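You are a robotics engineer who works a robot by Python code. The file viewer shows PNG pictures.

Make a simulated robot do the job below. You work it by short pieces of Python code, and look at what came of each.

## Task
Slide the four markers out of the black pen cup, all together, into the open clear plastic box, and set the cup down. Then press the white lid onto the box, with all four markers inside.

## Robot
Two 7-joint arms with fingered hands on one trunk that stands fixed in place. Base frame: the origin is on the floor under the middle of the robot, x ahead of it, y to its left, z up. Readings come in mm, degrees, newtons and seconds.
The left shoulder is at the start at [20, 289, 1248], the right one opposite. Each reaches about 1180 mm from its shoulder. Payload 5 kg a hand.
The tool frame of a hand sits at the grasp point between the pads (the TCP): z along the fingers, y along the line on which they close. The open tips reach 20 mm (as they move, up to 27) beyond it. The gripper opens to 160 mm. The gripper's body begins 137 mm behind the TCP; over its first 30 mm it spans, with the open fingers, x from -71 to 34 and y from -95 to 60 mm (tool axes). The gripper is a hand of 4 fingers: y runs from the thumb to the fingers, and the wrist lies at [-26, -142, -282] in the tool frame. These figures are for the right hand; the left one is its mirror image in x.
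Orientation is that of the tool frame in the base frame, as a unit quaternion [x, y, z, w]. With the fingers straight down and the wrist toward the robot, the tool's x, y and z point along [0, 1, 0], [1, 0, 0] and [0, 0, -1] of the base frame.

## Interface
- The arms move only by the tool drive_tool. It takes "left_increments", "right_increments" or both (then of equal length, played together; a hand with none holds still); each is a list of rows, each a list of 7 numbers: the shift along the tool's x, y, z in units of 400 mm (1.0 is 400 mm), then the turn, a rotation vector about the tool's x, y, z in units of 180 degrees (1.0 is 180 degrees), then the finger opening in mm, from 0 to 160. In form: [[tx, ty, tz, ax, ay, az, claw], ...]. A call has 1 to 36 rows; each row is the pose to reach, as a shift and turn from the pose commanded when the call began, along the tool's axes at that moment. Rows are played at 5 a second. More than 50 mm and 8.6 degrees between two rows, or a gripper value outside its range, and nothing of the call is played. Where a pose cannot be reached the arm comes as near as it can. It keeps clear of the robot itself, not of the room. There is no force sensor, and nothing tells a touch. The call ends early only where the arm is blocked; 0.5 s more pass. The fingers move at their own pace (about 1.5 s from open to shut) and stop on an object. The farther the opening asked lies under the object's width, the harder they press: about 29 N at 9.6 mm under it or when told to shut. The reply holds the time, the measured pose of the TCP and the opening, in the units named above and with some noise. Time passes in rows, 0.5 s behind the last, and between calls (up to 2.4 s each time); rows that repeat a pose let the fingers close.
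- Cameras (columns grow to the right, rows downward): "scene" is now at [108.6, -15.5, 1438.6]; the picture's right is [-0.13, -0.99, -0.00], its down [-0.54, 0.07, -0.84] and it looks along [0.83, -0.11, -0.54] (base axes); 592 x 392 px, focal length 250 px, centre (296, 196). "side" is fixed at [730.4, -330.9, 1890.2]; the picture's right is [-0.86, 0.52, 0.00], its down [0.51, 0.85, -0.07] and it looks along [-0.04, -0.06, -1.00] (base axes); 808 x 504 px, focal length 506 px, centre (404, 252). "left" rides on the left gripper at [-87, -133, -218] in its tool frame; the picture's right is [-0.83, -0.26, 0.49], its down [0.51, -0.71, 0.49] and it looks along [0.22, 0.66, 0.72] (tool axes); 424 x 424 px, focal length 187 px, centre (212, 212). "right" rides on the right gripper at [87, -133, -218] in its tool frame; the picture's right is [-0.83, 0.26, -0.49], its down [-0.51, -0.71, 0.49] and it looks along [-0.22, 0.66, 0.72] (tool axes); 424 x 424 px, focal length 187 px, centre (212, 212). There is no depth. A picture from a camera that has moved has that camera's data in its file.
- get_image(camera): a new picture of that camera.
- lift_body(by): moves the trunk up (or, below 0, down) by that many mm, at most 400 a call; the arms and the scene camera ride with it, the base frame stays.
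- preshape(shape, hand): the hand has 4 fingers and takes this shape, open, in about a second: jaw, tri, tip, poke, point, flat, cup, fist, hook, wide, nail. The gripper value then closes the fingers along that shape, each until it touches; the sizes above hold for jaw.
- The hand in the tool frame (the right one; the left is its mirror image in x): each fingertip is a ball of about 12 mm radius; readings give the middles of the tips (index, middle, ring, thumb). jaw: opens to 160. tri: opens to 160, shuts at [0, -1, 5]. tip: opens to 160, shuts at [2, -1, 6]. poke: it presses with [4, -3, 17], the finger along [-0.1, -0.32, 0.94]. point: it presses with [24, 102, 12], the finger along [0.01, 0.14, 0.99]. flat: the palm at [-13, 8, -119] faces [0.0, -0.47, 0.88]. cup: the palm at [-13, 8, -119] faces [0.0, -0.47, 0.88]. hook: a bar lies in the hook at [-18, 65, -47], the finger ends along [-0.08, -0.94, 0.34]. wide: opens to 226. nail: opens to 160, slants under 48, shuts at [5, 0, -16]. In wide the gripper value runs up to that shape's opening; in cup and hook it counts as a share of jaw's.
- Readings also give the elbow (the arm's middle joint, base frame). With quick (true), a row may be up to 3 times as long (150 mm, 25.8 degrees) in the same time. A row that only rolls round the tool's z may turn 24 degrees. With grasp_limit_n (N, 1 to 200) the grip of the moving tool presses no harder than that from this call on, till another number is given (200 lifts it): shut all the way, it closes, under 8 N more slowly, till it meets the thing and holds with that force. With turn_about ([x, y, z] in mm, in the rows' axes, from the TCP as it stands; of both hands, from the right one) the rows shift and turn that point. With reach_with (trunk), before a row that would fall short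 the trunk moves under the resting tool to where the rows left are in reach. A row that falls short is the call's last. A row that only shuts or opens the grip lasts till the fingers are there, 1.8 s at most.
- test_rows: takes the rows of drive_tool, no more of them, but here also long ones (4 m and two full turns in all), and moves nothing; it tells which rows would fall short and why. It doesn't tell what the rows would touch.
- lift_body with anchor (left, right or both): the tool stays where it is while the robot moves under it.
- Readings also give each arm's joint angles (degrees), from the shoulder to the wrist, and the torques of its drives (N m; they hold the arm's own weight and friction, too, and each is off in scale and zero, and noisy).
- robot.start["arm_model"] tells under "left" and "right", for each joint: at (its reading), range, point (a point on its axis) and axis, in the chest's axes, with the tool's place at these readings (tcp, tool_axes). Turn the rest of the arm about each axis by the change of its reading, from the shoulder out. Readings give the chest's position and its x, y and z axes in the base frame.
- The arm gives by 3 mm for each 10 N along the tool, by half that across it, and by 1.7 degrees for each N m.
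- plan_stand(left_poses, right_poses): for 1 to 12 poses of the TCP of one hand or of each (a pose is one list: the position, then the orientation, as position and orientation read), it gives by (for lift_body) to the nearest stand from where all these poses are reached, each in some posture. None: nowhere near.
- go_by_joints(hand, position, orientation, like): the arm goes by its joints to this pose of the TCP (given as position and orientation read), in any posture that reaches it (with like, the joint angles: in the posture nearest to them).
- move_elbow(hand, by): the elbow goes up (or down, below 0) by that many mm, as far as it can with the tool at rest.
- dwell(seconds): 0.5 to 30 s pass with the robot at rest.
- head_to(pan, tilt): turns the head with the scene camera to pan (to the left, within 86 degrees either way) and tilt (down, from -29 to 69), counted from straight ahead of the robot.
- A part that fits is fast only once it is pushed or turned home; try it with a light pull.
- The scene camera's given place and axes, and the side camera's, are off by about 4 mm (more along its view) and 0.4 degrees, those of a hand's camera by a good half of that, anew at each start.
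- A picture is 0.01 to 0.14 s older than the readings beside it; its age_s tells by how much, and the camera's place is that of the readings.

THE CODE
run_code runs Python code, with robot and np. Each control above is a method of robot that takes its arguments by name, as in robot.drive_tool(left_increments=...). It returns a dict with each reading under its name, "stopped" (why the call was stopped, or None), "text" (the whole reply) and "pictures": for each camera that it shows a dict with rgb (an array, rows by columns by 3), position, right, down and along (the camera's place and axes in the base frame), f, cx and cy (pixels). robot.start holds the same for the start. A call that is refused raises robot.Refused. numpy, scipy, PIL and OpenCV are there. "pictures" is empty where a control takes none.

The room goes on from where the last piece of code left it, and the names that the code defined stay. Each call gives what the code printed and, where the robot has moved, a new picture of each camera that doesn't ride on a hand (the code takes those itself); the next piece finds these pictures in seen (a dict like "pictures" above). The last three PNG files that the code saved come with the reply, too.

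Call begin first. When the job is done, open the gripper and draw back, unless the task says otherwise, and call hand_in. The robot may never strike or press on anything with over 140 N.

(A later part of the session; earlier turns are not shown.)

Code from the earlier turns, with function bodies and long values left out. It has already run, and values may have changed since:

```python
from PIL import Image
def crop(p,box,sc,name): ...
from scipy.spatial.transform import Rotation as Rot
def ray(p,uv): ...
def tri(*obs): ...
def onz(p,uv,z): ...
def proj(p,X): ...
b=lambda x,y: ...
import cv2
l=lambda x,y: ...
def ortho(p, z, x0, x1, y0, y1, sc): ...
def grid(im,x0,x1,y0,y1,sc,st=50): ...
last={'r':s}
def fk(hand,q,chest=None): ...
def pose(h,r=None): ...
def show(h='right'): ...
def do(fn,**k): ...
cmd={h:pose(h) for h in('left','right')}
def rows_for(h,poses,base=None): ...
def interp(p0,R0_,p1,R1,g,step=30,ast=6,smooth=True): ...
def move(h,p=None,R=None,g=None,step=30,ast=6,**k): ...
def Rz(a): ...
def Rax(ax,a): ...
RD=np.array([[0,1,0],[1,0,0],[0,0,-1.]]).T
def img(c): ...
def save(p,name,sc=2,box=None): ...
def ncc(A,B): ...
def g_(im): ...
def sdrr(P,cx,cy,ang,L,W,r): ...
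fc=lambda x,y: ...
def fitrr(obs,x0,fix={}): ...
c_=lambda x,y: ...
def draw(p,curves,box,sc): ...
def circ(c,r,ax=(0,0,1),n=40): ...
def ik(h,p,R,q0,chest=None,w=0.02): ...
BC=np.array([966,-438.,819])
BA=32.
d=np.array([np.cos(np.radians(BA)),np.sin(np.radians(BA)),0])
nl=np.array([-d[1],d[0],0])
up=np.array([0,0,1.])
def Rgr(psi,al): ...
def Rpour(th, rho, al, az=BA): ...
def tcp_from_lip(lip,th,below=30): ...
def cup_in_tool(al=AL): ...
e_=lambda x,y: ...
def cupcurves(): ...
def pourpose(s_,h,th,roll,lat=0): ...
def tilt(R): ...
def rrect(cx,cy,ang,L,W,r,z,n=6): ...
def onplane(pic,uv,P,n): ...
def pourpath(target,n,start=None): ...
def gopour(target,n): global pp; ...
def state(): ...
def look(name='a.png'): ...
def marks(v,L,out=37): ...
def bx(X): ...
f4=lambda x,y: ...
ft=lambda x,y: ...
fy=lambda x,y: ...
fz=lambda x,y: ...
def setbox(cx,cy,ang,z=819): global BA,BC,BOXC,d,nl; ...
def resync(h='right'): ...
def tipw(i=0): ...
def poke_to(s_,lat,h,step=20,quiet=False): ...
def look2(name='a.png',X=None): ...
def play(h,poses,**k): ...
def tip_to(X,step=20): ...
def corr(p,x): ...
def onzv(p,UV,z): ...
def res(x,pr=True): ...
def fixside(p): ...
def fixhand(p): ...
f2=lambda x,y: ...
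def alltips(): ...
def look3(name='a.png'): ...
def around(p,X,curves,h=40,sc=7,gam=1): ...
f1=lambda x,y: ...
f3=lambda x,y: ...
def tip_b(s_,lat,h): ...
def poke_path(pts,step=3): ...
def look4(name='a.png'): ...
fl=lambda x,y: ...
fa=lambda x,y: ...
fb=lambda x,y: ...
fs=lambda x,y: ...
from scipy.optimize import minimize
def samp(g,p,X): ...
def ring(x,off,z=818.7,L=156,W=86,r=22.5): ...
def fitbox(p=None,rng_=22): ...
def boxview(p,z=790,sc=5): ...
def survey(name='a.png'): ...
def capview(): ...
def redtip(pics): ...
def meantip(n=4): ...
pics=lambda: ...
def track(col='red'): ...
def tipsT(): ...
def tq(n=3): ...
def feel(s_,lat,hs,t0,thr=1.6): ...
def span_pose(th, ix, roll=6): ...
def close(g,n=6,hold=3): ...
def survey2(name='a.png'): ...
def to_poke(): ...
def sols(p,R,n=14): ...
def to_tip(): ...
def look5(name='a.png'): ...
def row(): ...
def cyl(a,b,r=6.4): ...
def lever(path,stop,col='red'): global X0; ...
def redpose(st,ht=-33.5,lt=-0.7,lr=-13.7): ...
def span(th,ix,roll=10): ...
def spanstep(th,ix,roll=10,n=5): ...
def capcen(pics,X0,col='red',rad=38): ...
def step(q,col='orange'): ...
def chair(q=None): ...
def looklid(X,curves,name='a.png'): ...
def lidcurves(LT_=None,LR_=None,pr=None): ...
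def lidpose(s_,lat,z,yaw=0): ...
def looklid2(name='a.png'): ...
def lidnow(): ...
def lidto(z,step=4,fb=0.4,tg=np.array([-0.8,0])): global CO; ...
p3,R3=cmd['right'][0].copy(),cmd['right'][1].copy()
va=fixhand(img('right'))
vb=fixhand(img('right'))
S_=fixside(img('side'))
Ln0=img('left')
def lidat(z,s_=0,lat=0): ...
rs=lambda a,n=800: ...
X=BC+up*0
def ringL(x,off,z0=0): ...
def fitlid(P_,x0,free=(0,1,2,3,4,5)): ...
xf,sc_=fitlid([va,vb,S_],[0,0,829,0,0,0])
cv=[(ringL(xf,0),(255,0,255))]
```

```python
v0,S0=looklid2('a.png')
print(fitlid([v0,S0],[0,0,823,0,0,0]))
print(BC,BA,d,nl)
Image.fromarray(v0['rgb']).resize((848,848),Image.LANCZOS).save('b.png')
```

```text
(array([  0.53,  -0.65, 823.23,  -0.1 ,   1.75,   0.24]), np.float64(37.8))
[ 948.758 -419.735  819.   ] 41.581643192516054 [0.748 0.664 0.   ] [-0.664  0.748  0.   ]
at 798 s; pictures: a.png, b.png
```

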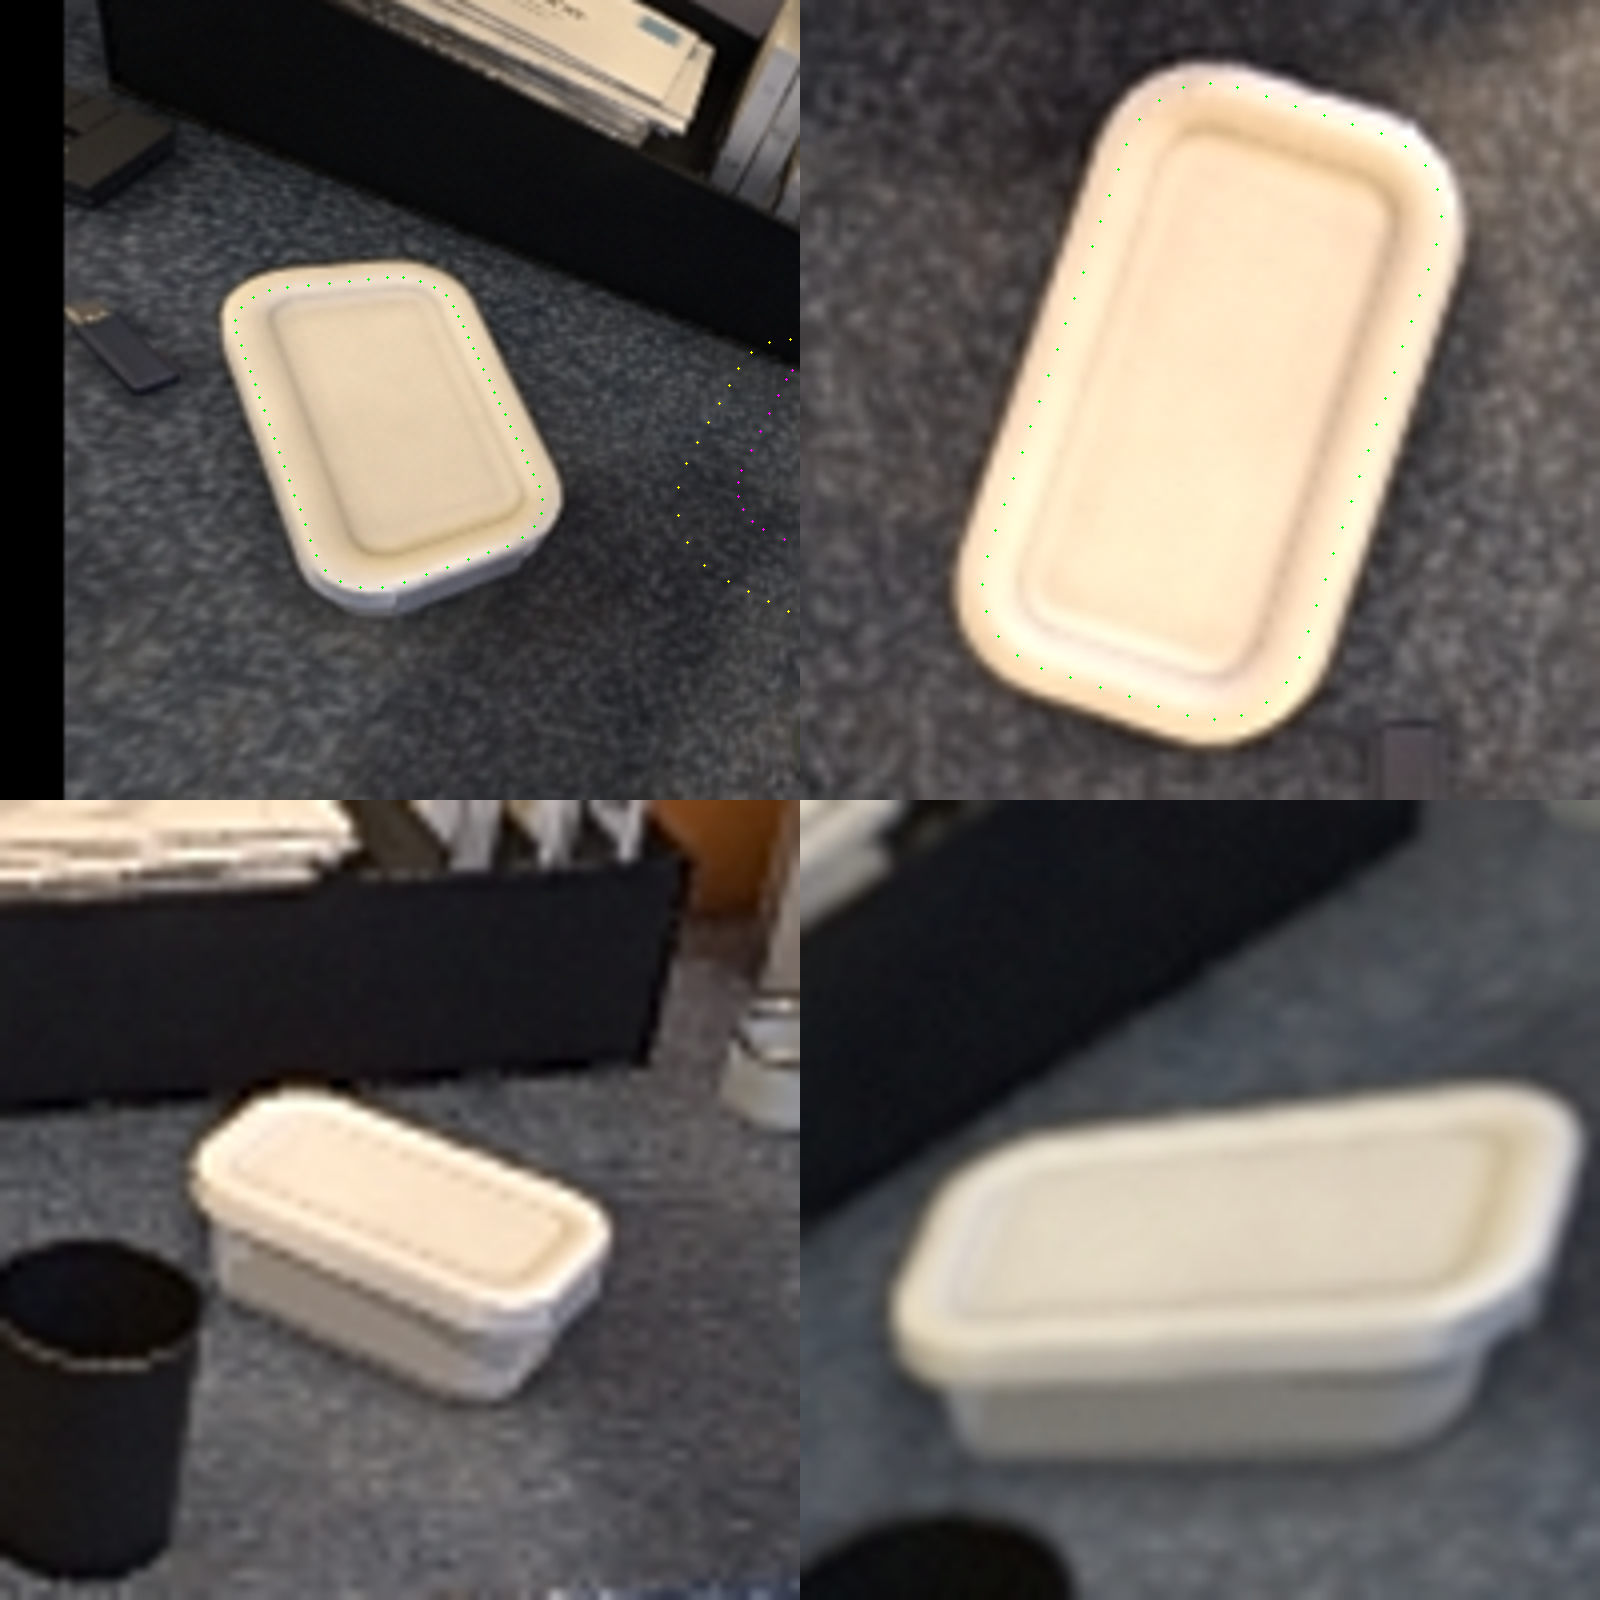

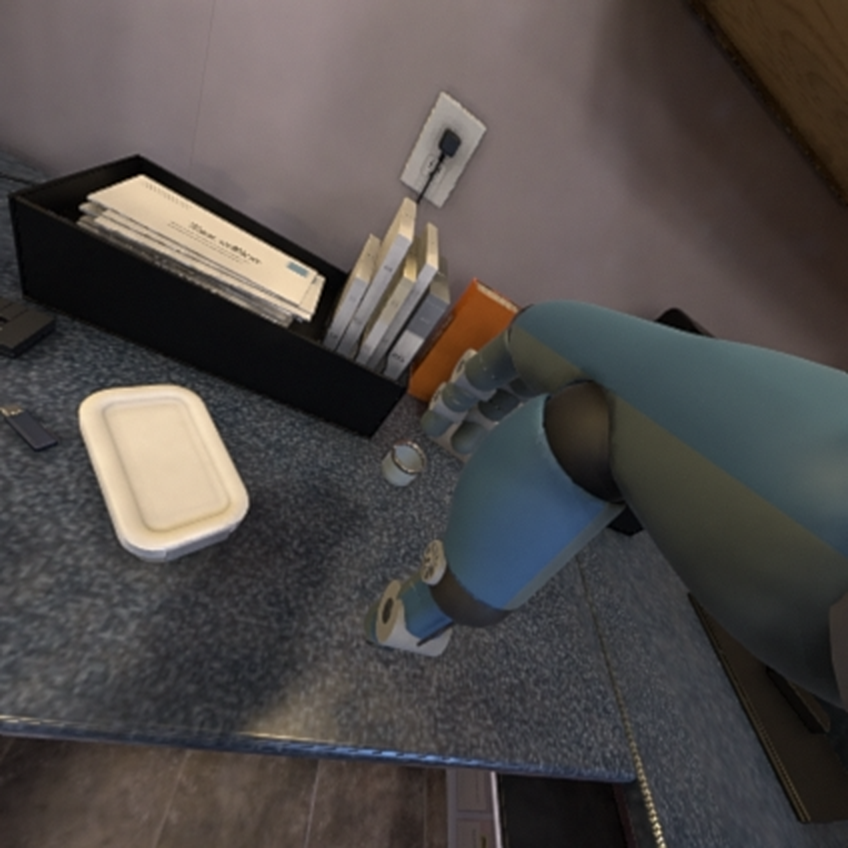

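```python
RP=Rz(BA-90)@RD
print(RP)
move('right',g=0)
r=move('right',[BC[0],BC[1],925],RP,step=25,ast=5)
print(last['r']['right_joint angles'],last['r']['right_elbow'],chair(),last['r']['right_fingertips'])
print([bx(t) for t in alltips()])
v1,S1=looklid2('a.png')
```

```text
[[ 0.748  0.664  0.   ]
 [ 0.664 -0.748  0.   ]
 [ 0.     0.    -1.   ]]
err [-1.6 -1.9 -0.4] [ 0.066  0.055 -0.016]
err [-0.358  1.735 -2.1  ] [-0.107 -0.041 -0.   ]
[111.2, -2.3, -11.7, 51.0, -26.0, -37.7, 66.6] [450.1, -279.4, 1383.7] 218 [[10.2, 8.0, 5.8], [-19.4, 4.1, 3.5], [-47.7, 8.4, 1.4], [0.1, -7.9, 3.1]]
[array([11.1, -6.5, 98.1]), array([-18.5,  -2.6, 100.4]), array([-46.8,  -6.9, 102.5]), array([  1. ,   9.4, 100.8])]
at 806 s; pictures: scene, side, a.png
```

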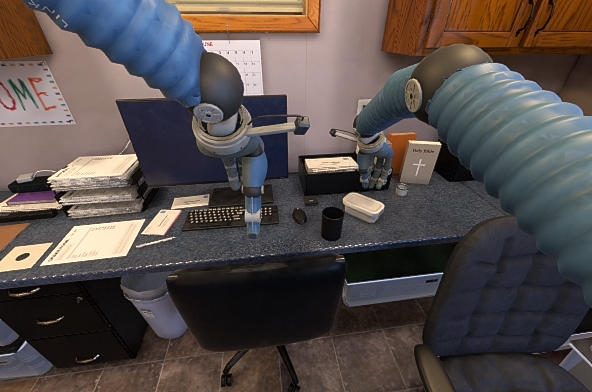

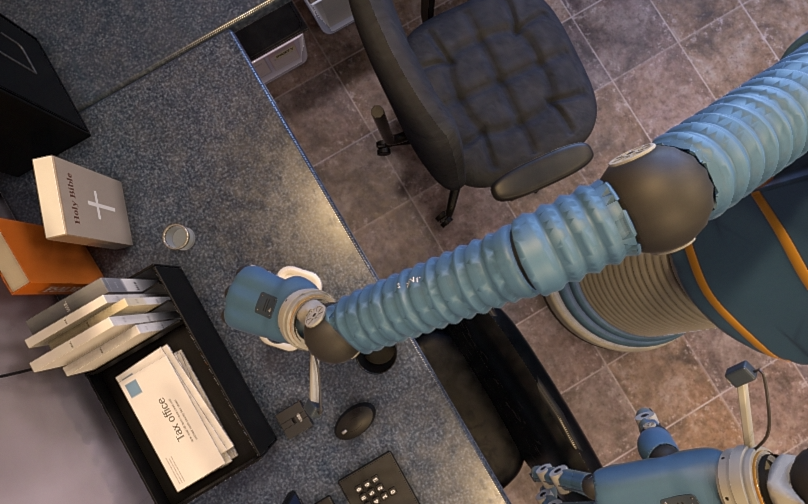

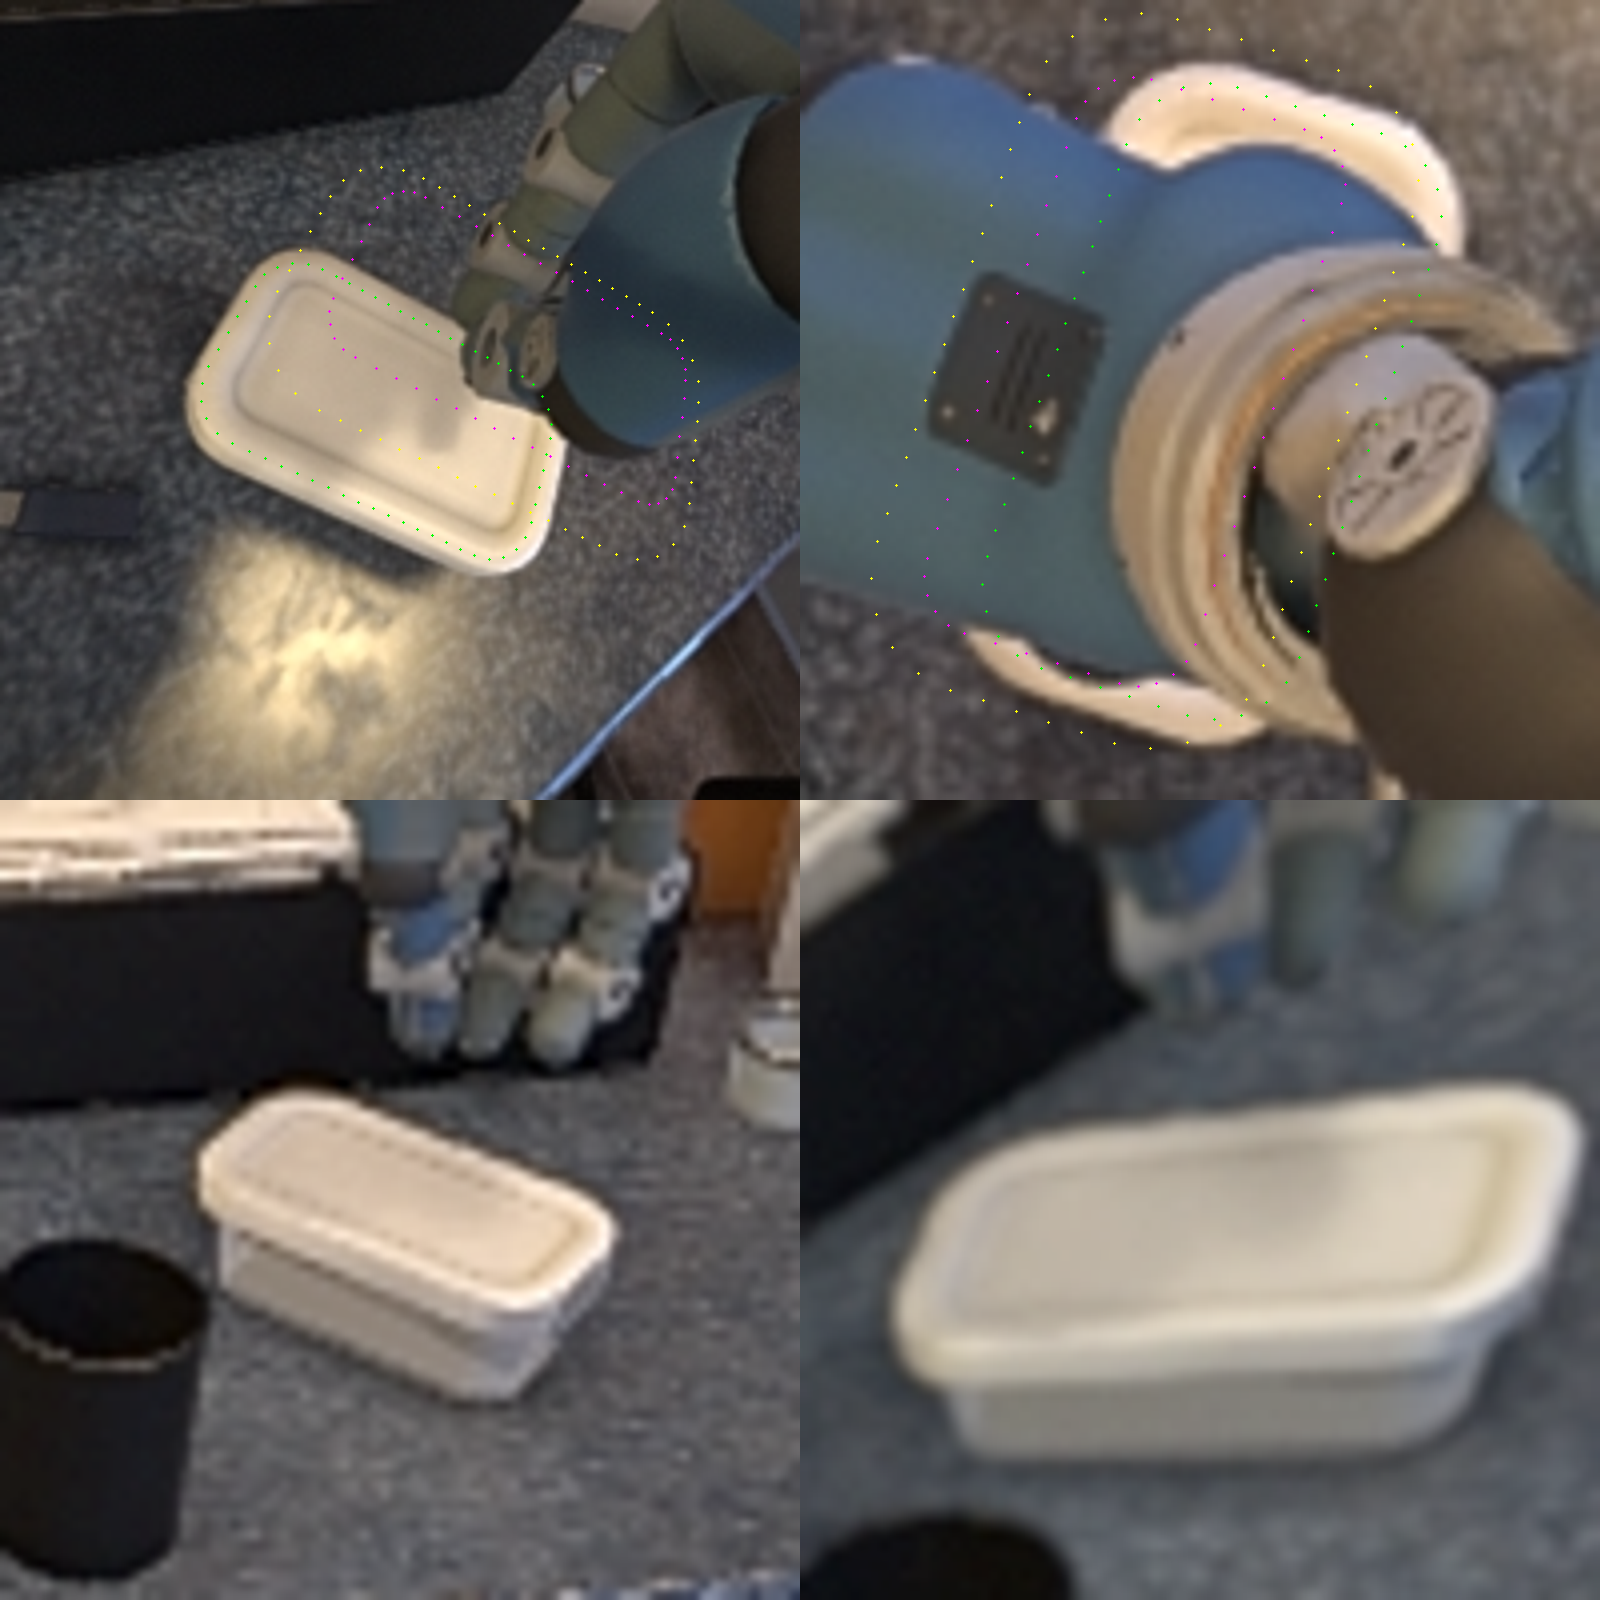

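```python
def jac(q):
    P0=fk('right',q)[0];J=[]
    for i in range(7):
        qq=np.array(q,float);qq[i]+=.1;J.append((fk('right',qq)[0]-P0)/1000/np.radians(.1))
    return np.array(J)
PC=BC[:2]+d[:2]*4
move('right',[PC[0],PC[1],858],RP,step=15)
move('right',[PC[0],PC[1],852],RP,step=3)
T0=tq(4);J=jac(last['r']['right_joint angles']);print(np.round(J,2));print(T0)
def stat(tag=''):
    T=tq(2);p,R=pose('right');Fz=-(J[:,2]@(T-T0))/(J[:,2]@J[:,2])
    print(tag,'cmd',round(cmd['right'][0][2],1),'meas',bx(p),'Fz',round(Fz,1),'dT',np.round(T-T0,1),'tip h',np.round(alltips()[:,2]-12,1),'rot',np.round(np.degrees(Rot.from_matrix(R@cmd['right'][1].T).as_rotvec()),1))
    return Fz
stat()
for z in range(850,834,-1):
    play('right',[(np.array([PC[0],PC[1],z]),RP,0)])
    if stat()>6: break
v2,S2=looklid2('a.png')
```

```text
err [ 0.05 -1.52 -0.7 ] [ 0.  0. -0.]
err [-1.15 -0.52 -0.2 ] [ 0.  0. -0.]
[[ 0.39  0.    0.93]
 [-0.12 -0.8  -0.03]
 [ 0.01  0.6  -0.17]
 [-0.49 -0.11 -0.47]
 [-0.01  0.18 -0.06]
 [ 0.27  0.13  0.07]
 [ 0.06  0.02  0.02]]
[ 62.148  -0.74   -7.085 -20.877  -1.945   1.48    0.273]
 cmd 852.0 meas [ 3.   0.5 33. ] Fz -0.0 dT [ 0.  -0.2  0.2 -0.   0.   0.1 -0.1] tip h [834.2 836.5 838.6 836.9] rot [-0. -0. -0.]
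 cmd 850.0 meas [ 3.9 -0.8 31.7] Fz -0.2 dT [ 0.1  0.6 -0.2 -0.2  0.1  0.  -0. ] tip h [832.9 835.2 837.3 835.6] rot [ 0.  0. -0.]
 cmd 849.0 meas [ 4.4 -0.9 30.5] Fz 0.0 dT [0.1 0.5 0.1 0.1 0.1 0.  0. ] tip h [831.7 834.  836.1 834.4] rot [ 0.  0. -0.]
 cmd 848.0 meas [ 6.2 -0.5 28. ] Fz -0.6 dT [ 0.5 -0.5 -0.  -0.2  0.   0.  -0. ] tip h [829.2 831.6 833.7 831.9] rot [-0.1  0.1 -0. ]
 cmd 847.0 meas [ 4.5 -1.  28.5] Fz 0.1 dT [-0.2  0.2 -0.1 -0.1  0.1  0.  -0.1] tip h [829.7 832.1 834.2 832.4] rot [-0.1  0.1 -0. ]
 cmd 846.0 meas [ 5.3 -0.9 27.7] Fz -0.0 dT [ 0.1  0.5  0.1  0.1  0.1 -0.   0. ] tip h [828.9 831.3 833.4 831.6] rot [-0.1  0.1 -0. ]
 cmd 845.0 meas [ 3.7 -0.7 25.2] Fz 0.1 dT [-0.   0.7  0.   0.2  0.1 -0.1 -0.1] tip h [826.4 828.8 830.9 829.1] rot [-0.1  0.1 -0. ]
 cmd 844.0 meas [ 3.7 -0.7 25.2] Fz 0.2 dT [-0.2  0.2  0.4 -0.2  0.1  0.1 -0.1] tip h [826.4 828.8 830.9 829.1] rot [-0.1  0.1 -0. ]
 cmd 843.0 meas [ 3.9 -0.8 25.1] Fz 0.6 dT [-0.4  0.3  0.2  0.5  0.1  0.1 -0. ] tip h [826.3 828.7 830.8 829. ] rot [-0.1  0.1 -0. ]
 cmd 842.0 meas [ 4.1 -1.  25. ] Fz 2.1 dT [-1.8 -0.1  0.7  1.   0.2  0.1 -0. ] tip h [826.2 828.5 830.6 828.9] rot [-0.1 -0.  -0. ]
 cmd 841.0 meas [ 4.5 -1.2 24.8] Fz 5.8 dT [-5.5 -0.2  1.3  2.5  0.4 -0.2 -0.1] tip h [826.  828.3 830.4 828.7] rot [-0.1 -0.  -0.1]
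 cmd 840.0 meas [ 4.6 -1.9 25.6] Fz 7.4 dT [-7.  -0.7  1.8  3.   0.6 -0.2 -0.2] tip h [826.8 829.1 831.2 829.5] rot [-0.1 -0.1 -0.3]
at 828 s; pictures: scene, side, a.png
```

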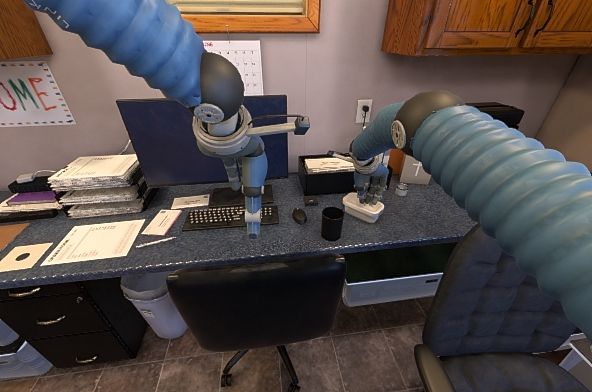

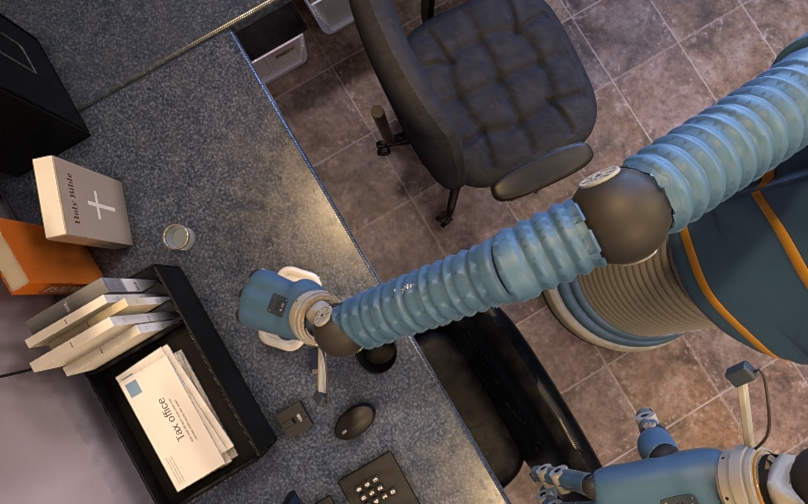

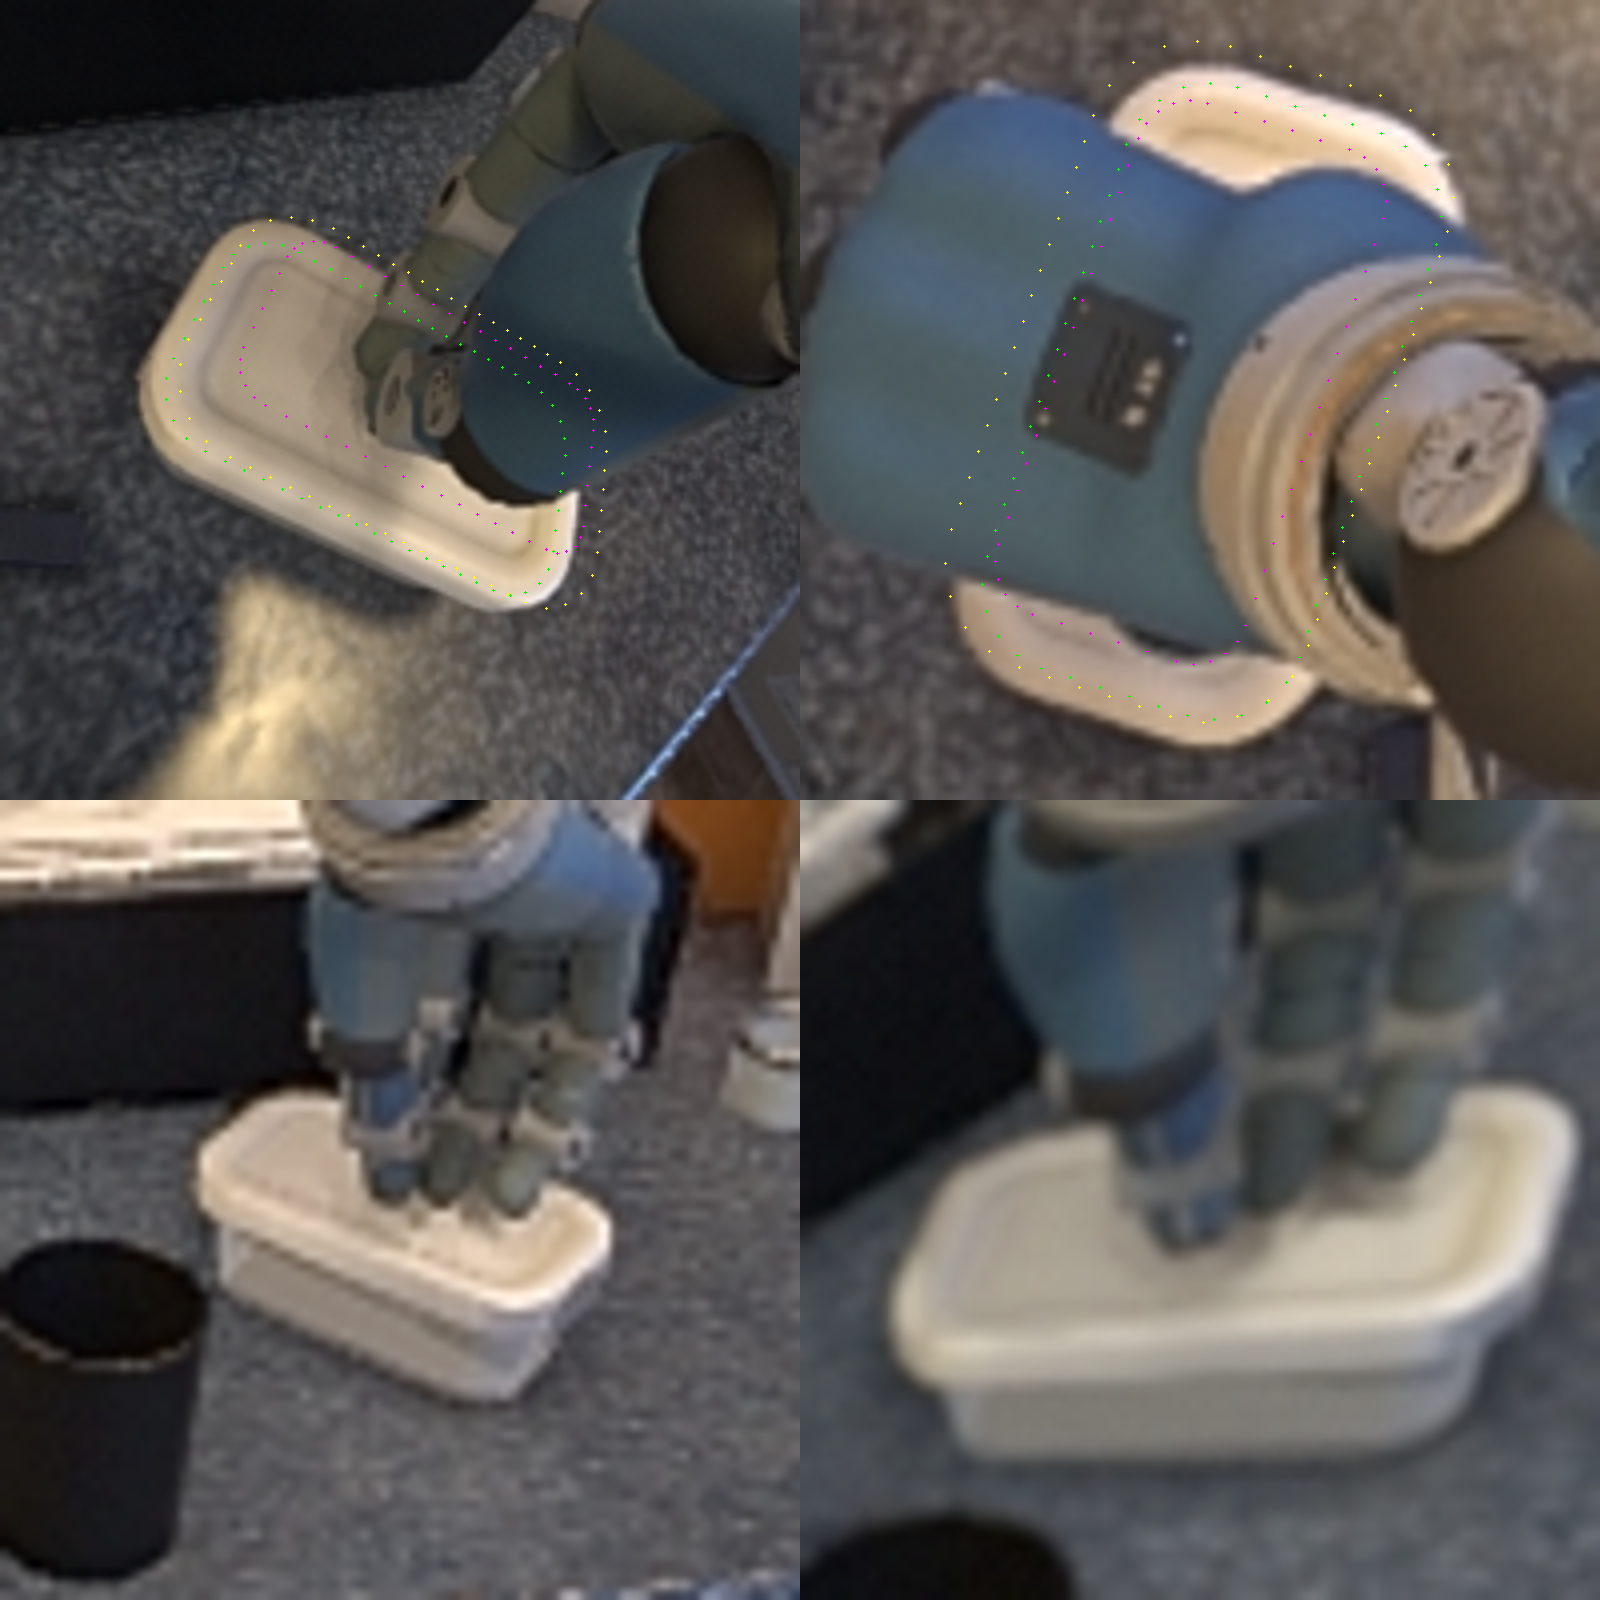

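```python
for z in np.arange(838.5,822,-1.5):
    play('right',[(np.array([PC[0],PC[1],z]),RP,0)])
    F=stat()
    if F>42: break
print(last['r']['right_fingertips'])
v2,S2=looklid2('a.png')
```

```text
cmd 838.5 meas [ 4.5 -2.2 25.5] Fz 8.4 dT [-7.8 -0.2  1.7  3.8  0.6 -0.3 -0.1] tip h [826.8 828.  830.9 829.4] rot [ 0.  -0.4 -0.1]
 cmd 837.0 meas [ 4.2 -2.1 24.9] Fz 11.0 dT [-10.5  -0.6   2.1   4.6   0.8  -0.2  -0.1] tip h [826.2 827.4 830.3 829. ] rot [-0.1 -0.5 -0.1]
 cmd 835.5 meas [ 4.6 -2.4 24.8] Fz 12.3 dT [-12.   -1.4   2.9   4.5   0.9   0.1  -0.1] tip h [825.3 827.3 830.2 828.9] rot [-0.2 -0.6 -0.1]
 cmd 834.0 meas [ 4.8 -1.7 23.9] Fz 13.5 dT [-13.   -1.    3.4   5.2   1.1   0.1  -0.1] tip h [824.4 826.4 829.3 828. ] rot [-0.2 -0.7 -0.1]
 cmd 832.5 meas [ 5.  -2.  24.1] Fz 16.4 dT [-15.7   0.2   3.2   6.6   1.1  -0.3  -0.4] tip h [824.7 826.6 829.3 828.2] rot [-0.1 -0.8 -0.1]
 cmd 831.0 meas [ 5.3 -2.4 24.1] Fz 17.9 dT [-17.5   0.4   3.8   6.4   1.1  -0.2  -0.2] tip h [824.7 826.6 829.3 828.2] rot [-0.1 -0.8 -0.1]
 cmd 829.5 meas [ 5.1 -4.3 25. ] Fz 19.5 dT [-18.8   0.1   4.1   7.6   1.2  -0.1  -0.2] tip h [825.6 827.4 830.2 829.1] rot [-0.  -0.9 -0. ]
 cmd 828.0 meas [ 5.3 -4.4 25. ] Fz 22.7 dT [-21.9  -0.1   4.3   8.9   1.4  -0.6  -0.3] tip h [825.6 827.4 830.1 829.1] rot [-0.1 -1.  -0. ]
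 cmd 826.5 meas [ 6.5 -3.9 24.4] Fz 24.2 dT [-23.2   0.3   4.9   9.6   1.4  -0.5  -0.3] tip h [825.  826.8 829.5 828.5] rot [-0.1 -1.  -0. ]
 cmd 825.0 meas [ 6.7 -4.  24.4] Fz 27.4 dT [-26.   -1.3   5.6  11.5   1.6  -1.   -0.4] tip h [825.  826.8 829.4 828.5] rot [-0.1 -1.1 -0.1]
 cmd 823.5 meas [ 8.  -2.5 24.4] Fz 29.3 dT [-27.8  -0.3   6.   12.3   1.7  -1.   -0.5] tip h [825.  826.8 829.4 828.5] rot [-0.1 -1.1 -0.1]
[[10.2, 7.0, 6.6], [-19.2, 2.7, 4.4], [-47.7, 8.4, 1.4], [0.4, -8.9, 2.8]]
at 844 s; pictures: scene, side, a.png
```

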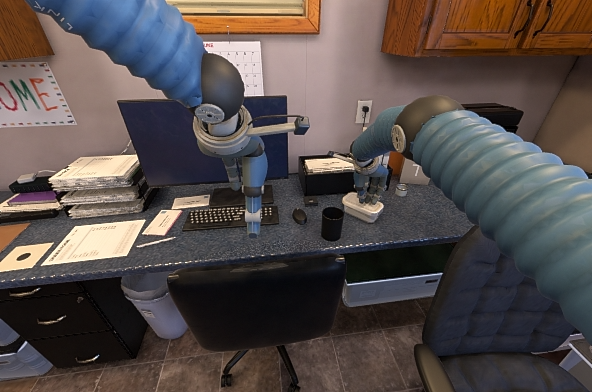

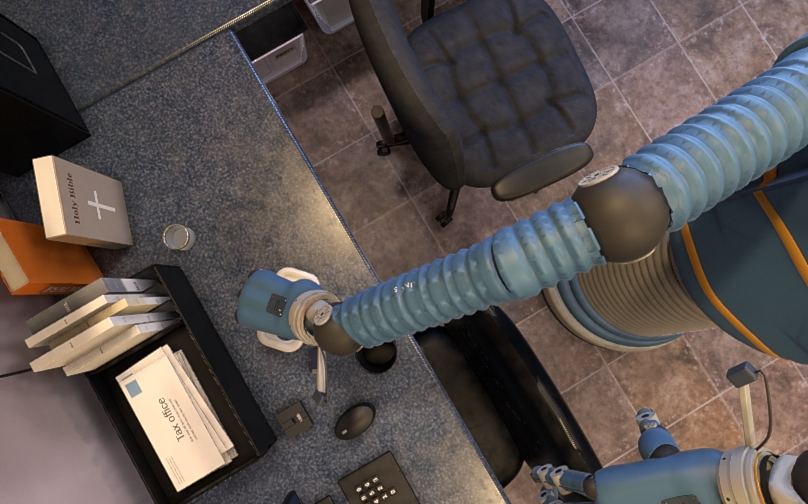

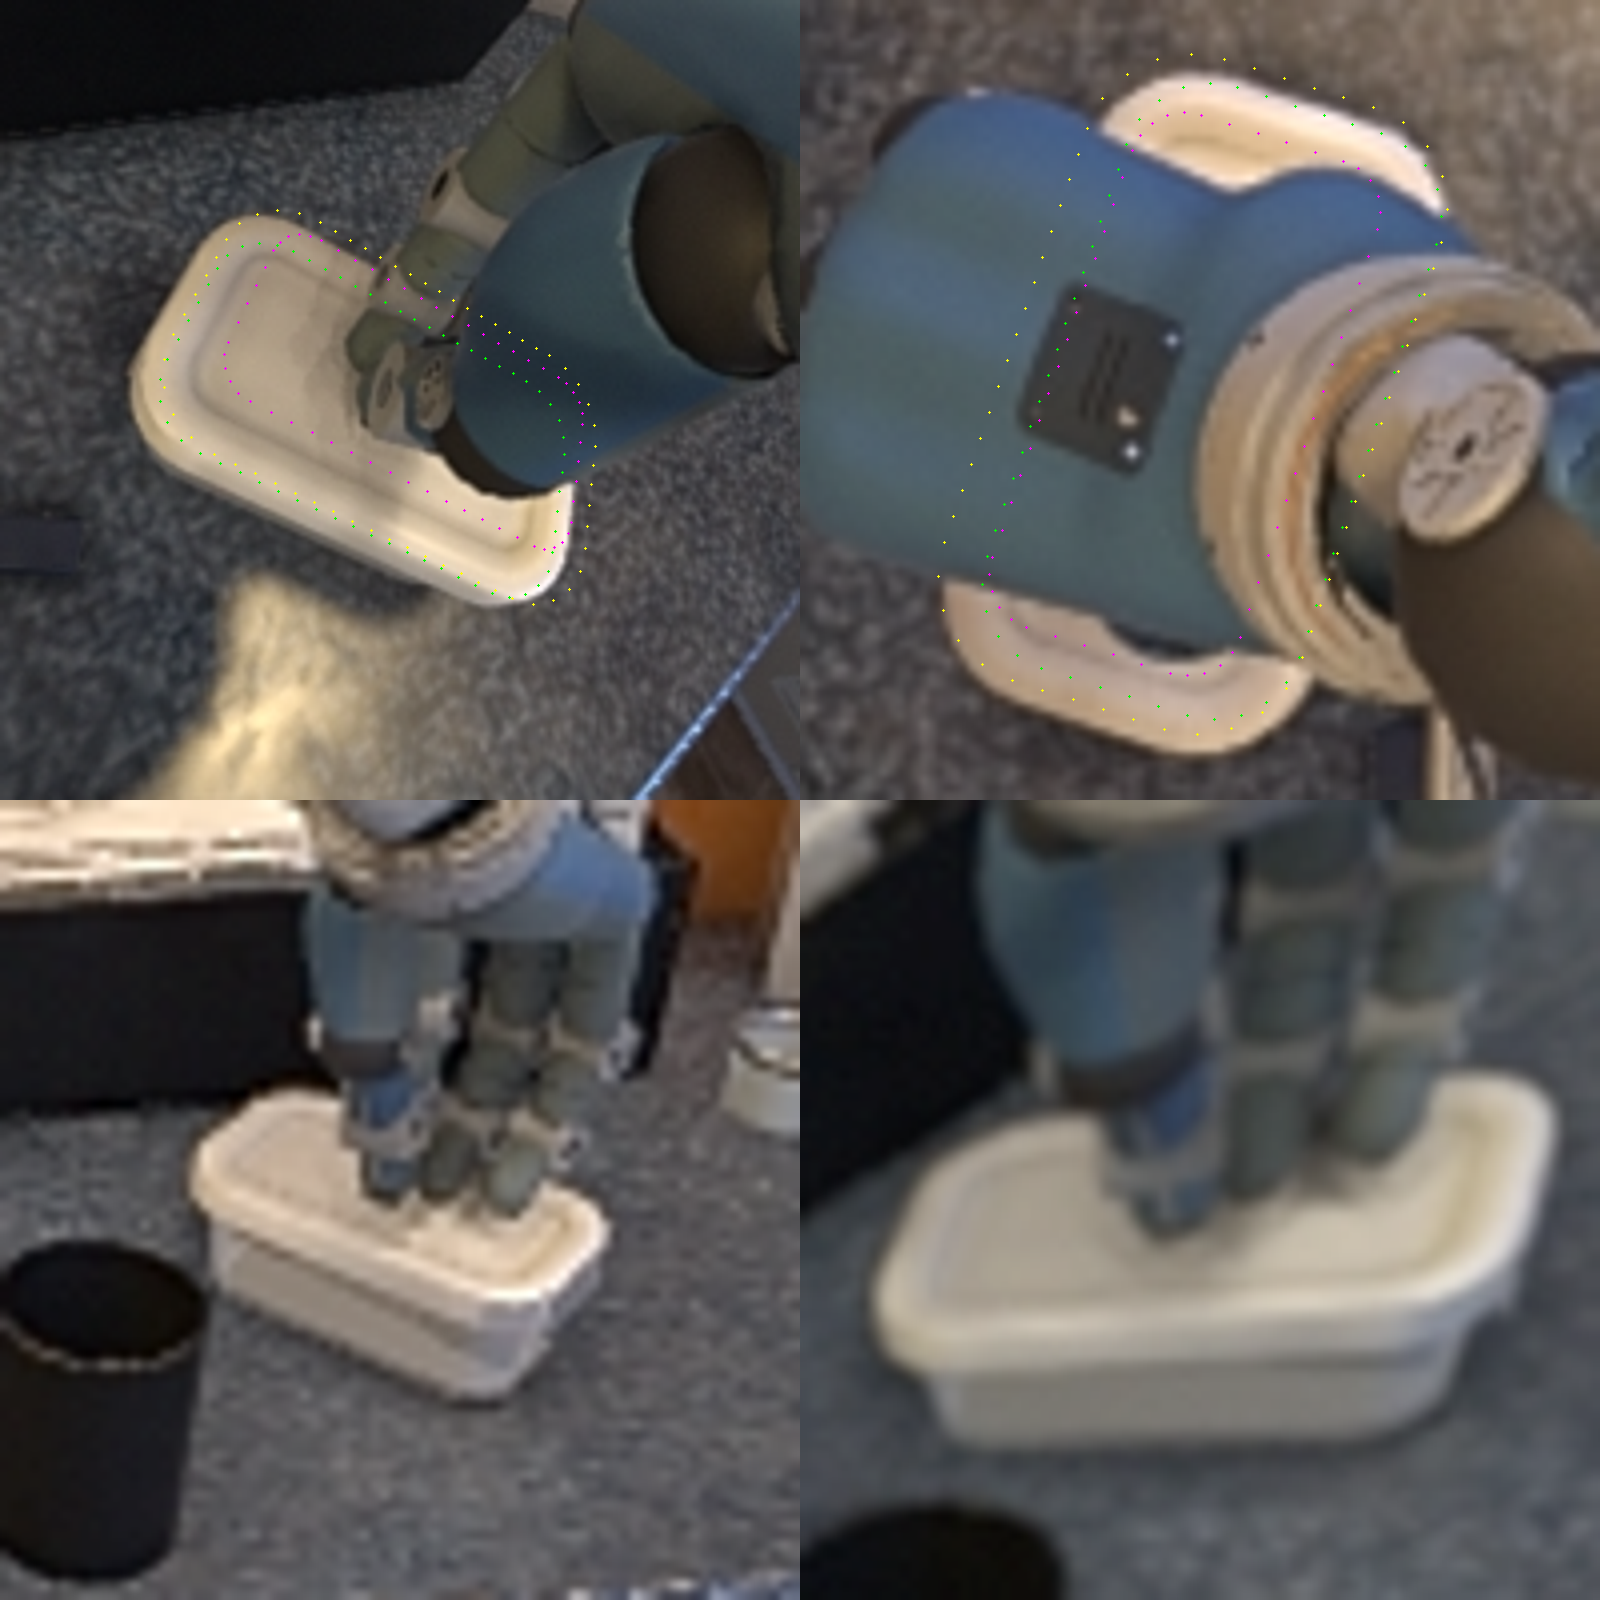

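```python
z0=823.5
for z in np.arange(821.5,796,-2):
    play('right',[(np.array([PC[0]-0.25*(z0-z),PC[1],z]),RP,0)])
    F=stat()
    if F>58: break
print(last['r']['right_fingertips'])
v2,S2=looklid2('a.png')
```

```text
cmd 821.5 meas [ 7.8 -4.4 24.2] Fz 33.9 dT [-32.4  -0.7   7.   13.7   2.   -0.9  -0.5] tip h [824.9 826.5 829.1 828.3] rot [ 0.2 -1.2 -0.1]
 cmd 819.5 meas [ 8.1 -4.3 24.2] Fz 35.9 dT [-34.1  -0.7   6.8  15.1   2.1  -1.4  -0.6] tip h [824.9 826.5 829.1 828.3] rot [ 0.1 -1.2 -0.1]
 cmd 817.5 meas [ 8.2 -4.4 24.1] Fz 39.0 dT [-37.    0.3   6.7  16.6   2.   -1.9  -0.7] tip h [824.8 826.3 828.8 828.2] rot [ 0.2 -1.5 -0.1]
 cmd 815.5 meas [ 8.3 -4.4 24.1] Fz 42.3 dT [-39.8  -0.2   7.6  18.7   2.3  -2.3  -0.8] tip h [824.8 826.4 828.9 828.2] rot [-0.  -1.6 -0. ]
 cmd 813.5 meas [ 9.2 -4.3 24.2] Fz 45.1 dT [-42.6   0.2   8.   19.6   2.5  -2.4  -0.9] tip h [825.  826.4 828.8 828.3] rot [ 0.1 -1.7 -0. ]
 cmd 811.5 meas [ 9.3 -4.2 24.1] Fz 48.3 dT [-45.6  -0.2   9.   21.    2.7  -2.6  -1. ] tip h [824.9 826.3 828.6 828.2] rot [ 0.1 -1.9  0.1]
 cmd 809.5 meas [ 9.6 -4.2 24.1] Fz 51.1 dT [-48.2  -0.    9.8  21.8   2.9  -2.6  -1. ] tip h [824.9 826.3 828.6 828.2] rot [ 0.1 -1.9  0.1]
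 cmd 807.5 meas [ 9.8 -4.1 24.1] Fz 54.4 dT [-51.2  -0.5  10.2  23.8   3.1  -3.   -1.2] tip h [824.9 826.2 828.6 828.2] rot [ 0.2 -1.9 -0. ]
 cmd 805.5 meas [ 9.5 -4.3 24.2] Fz 57.4 dT [-54.3   0.1  10.2  24.8   3.   -3.2  -1.2] tip h [825.  826.3 828.5 828.3] rot [ 0.4 -1.9 -0. ]
 cmd 803.5 meas [ 9.6 -4.3 24.2] Fz 60.0 dT [-56.6  -0.4  10.6  26.3   3.1  -3.7  -1.2] tip h [826.  826.2 828.4 828.3] rot [ 0.3 -2.2  0.1]
[[10.1, 8.1, 5.7], [-19.2, 2.7, 4.4], [-47.7, 8.4, 1.4], [0.7, -7.7, 2.8]]
at 858 s; pictures: scene, side, a.png
```

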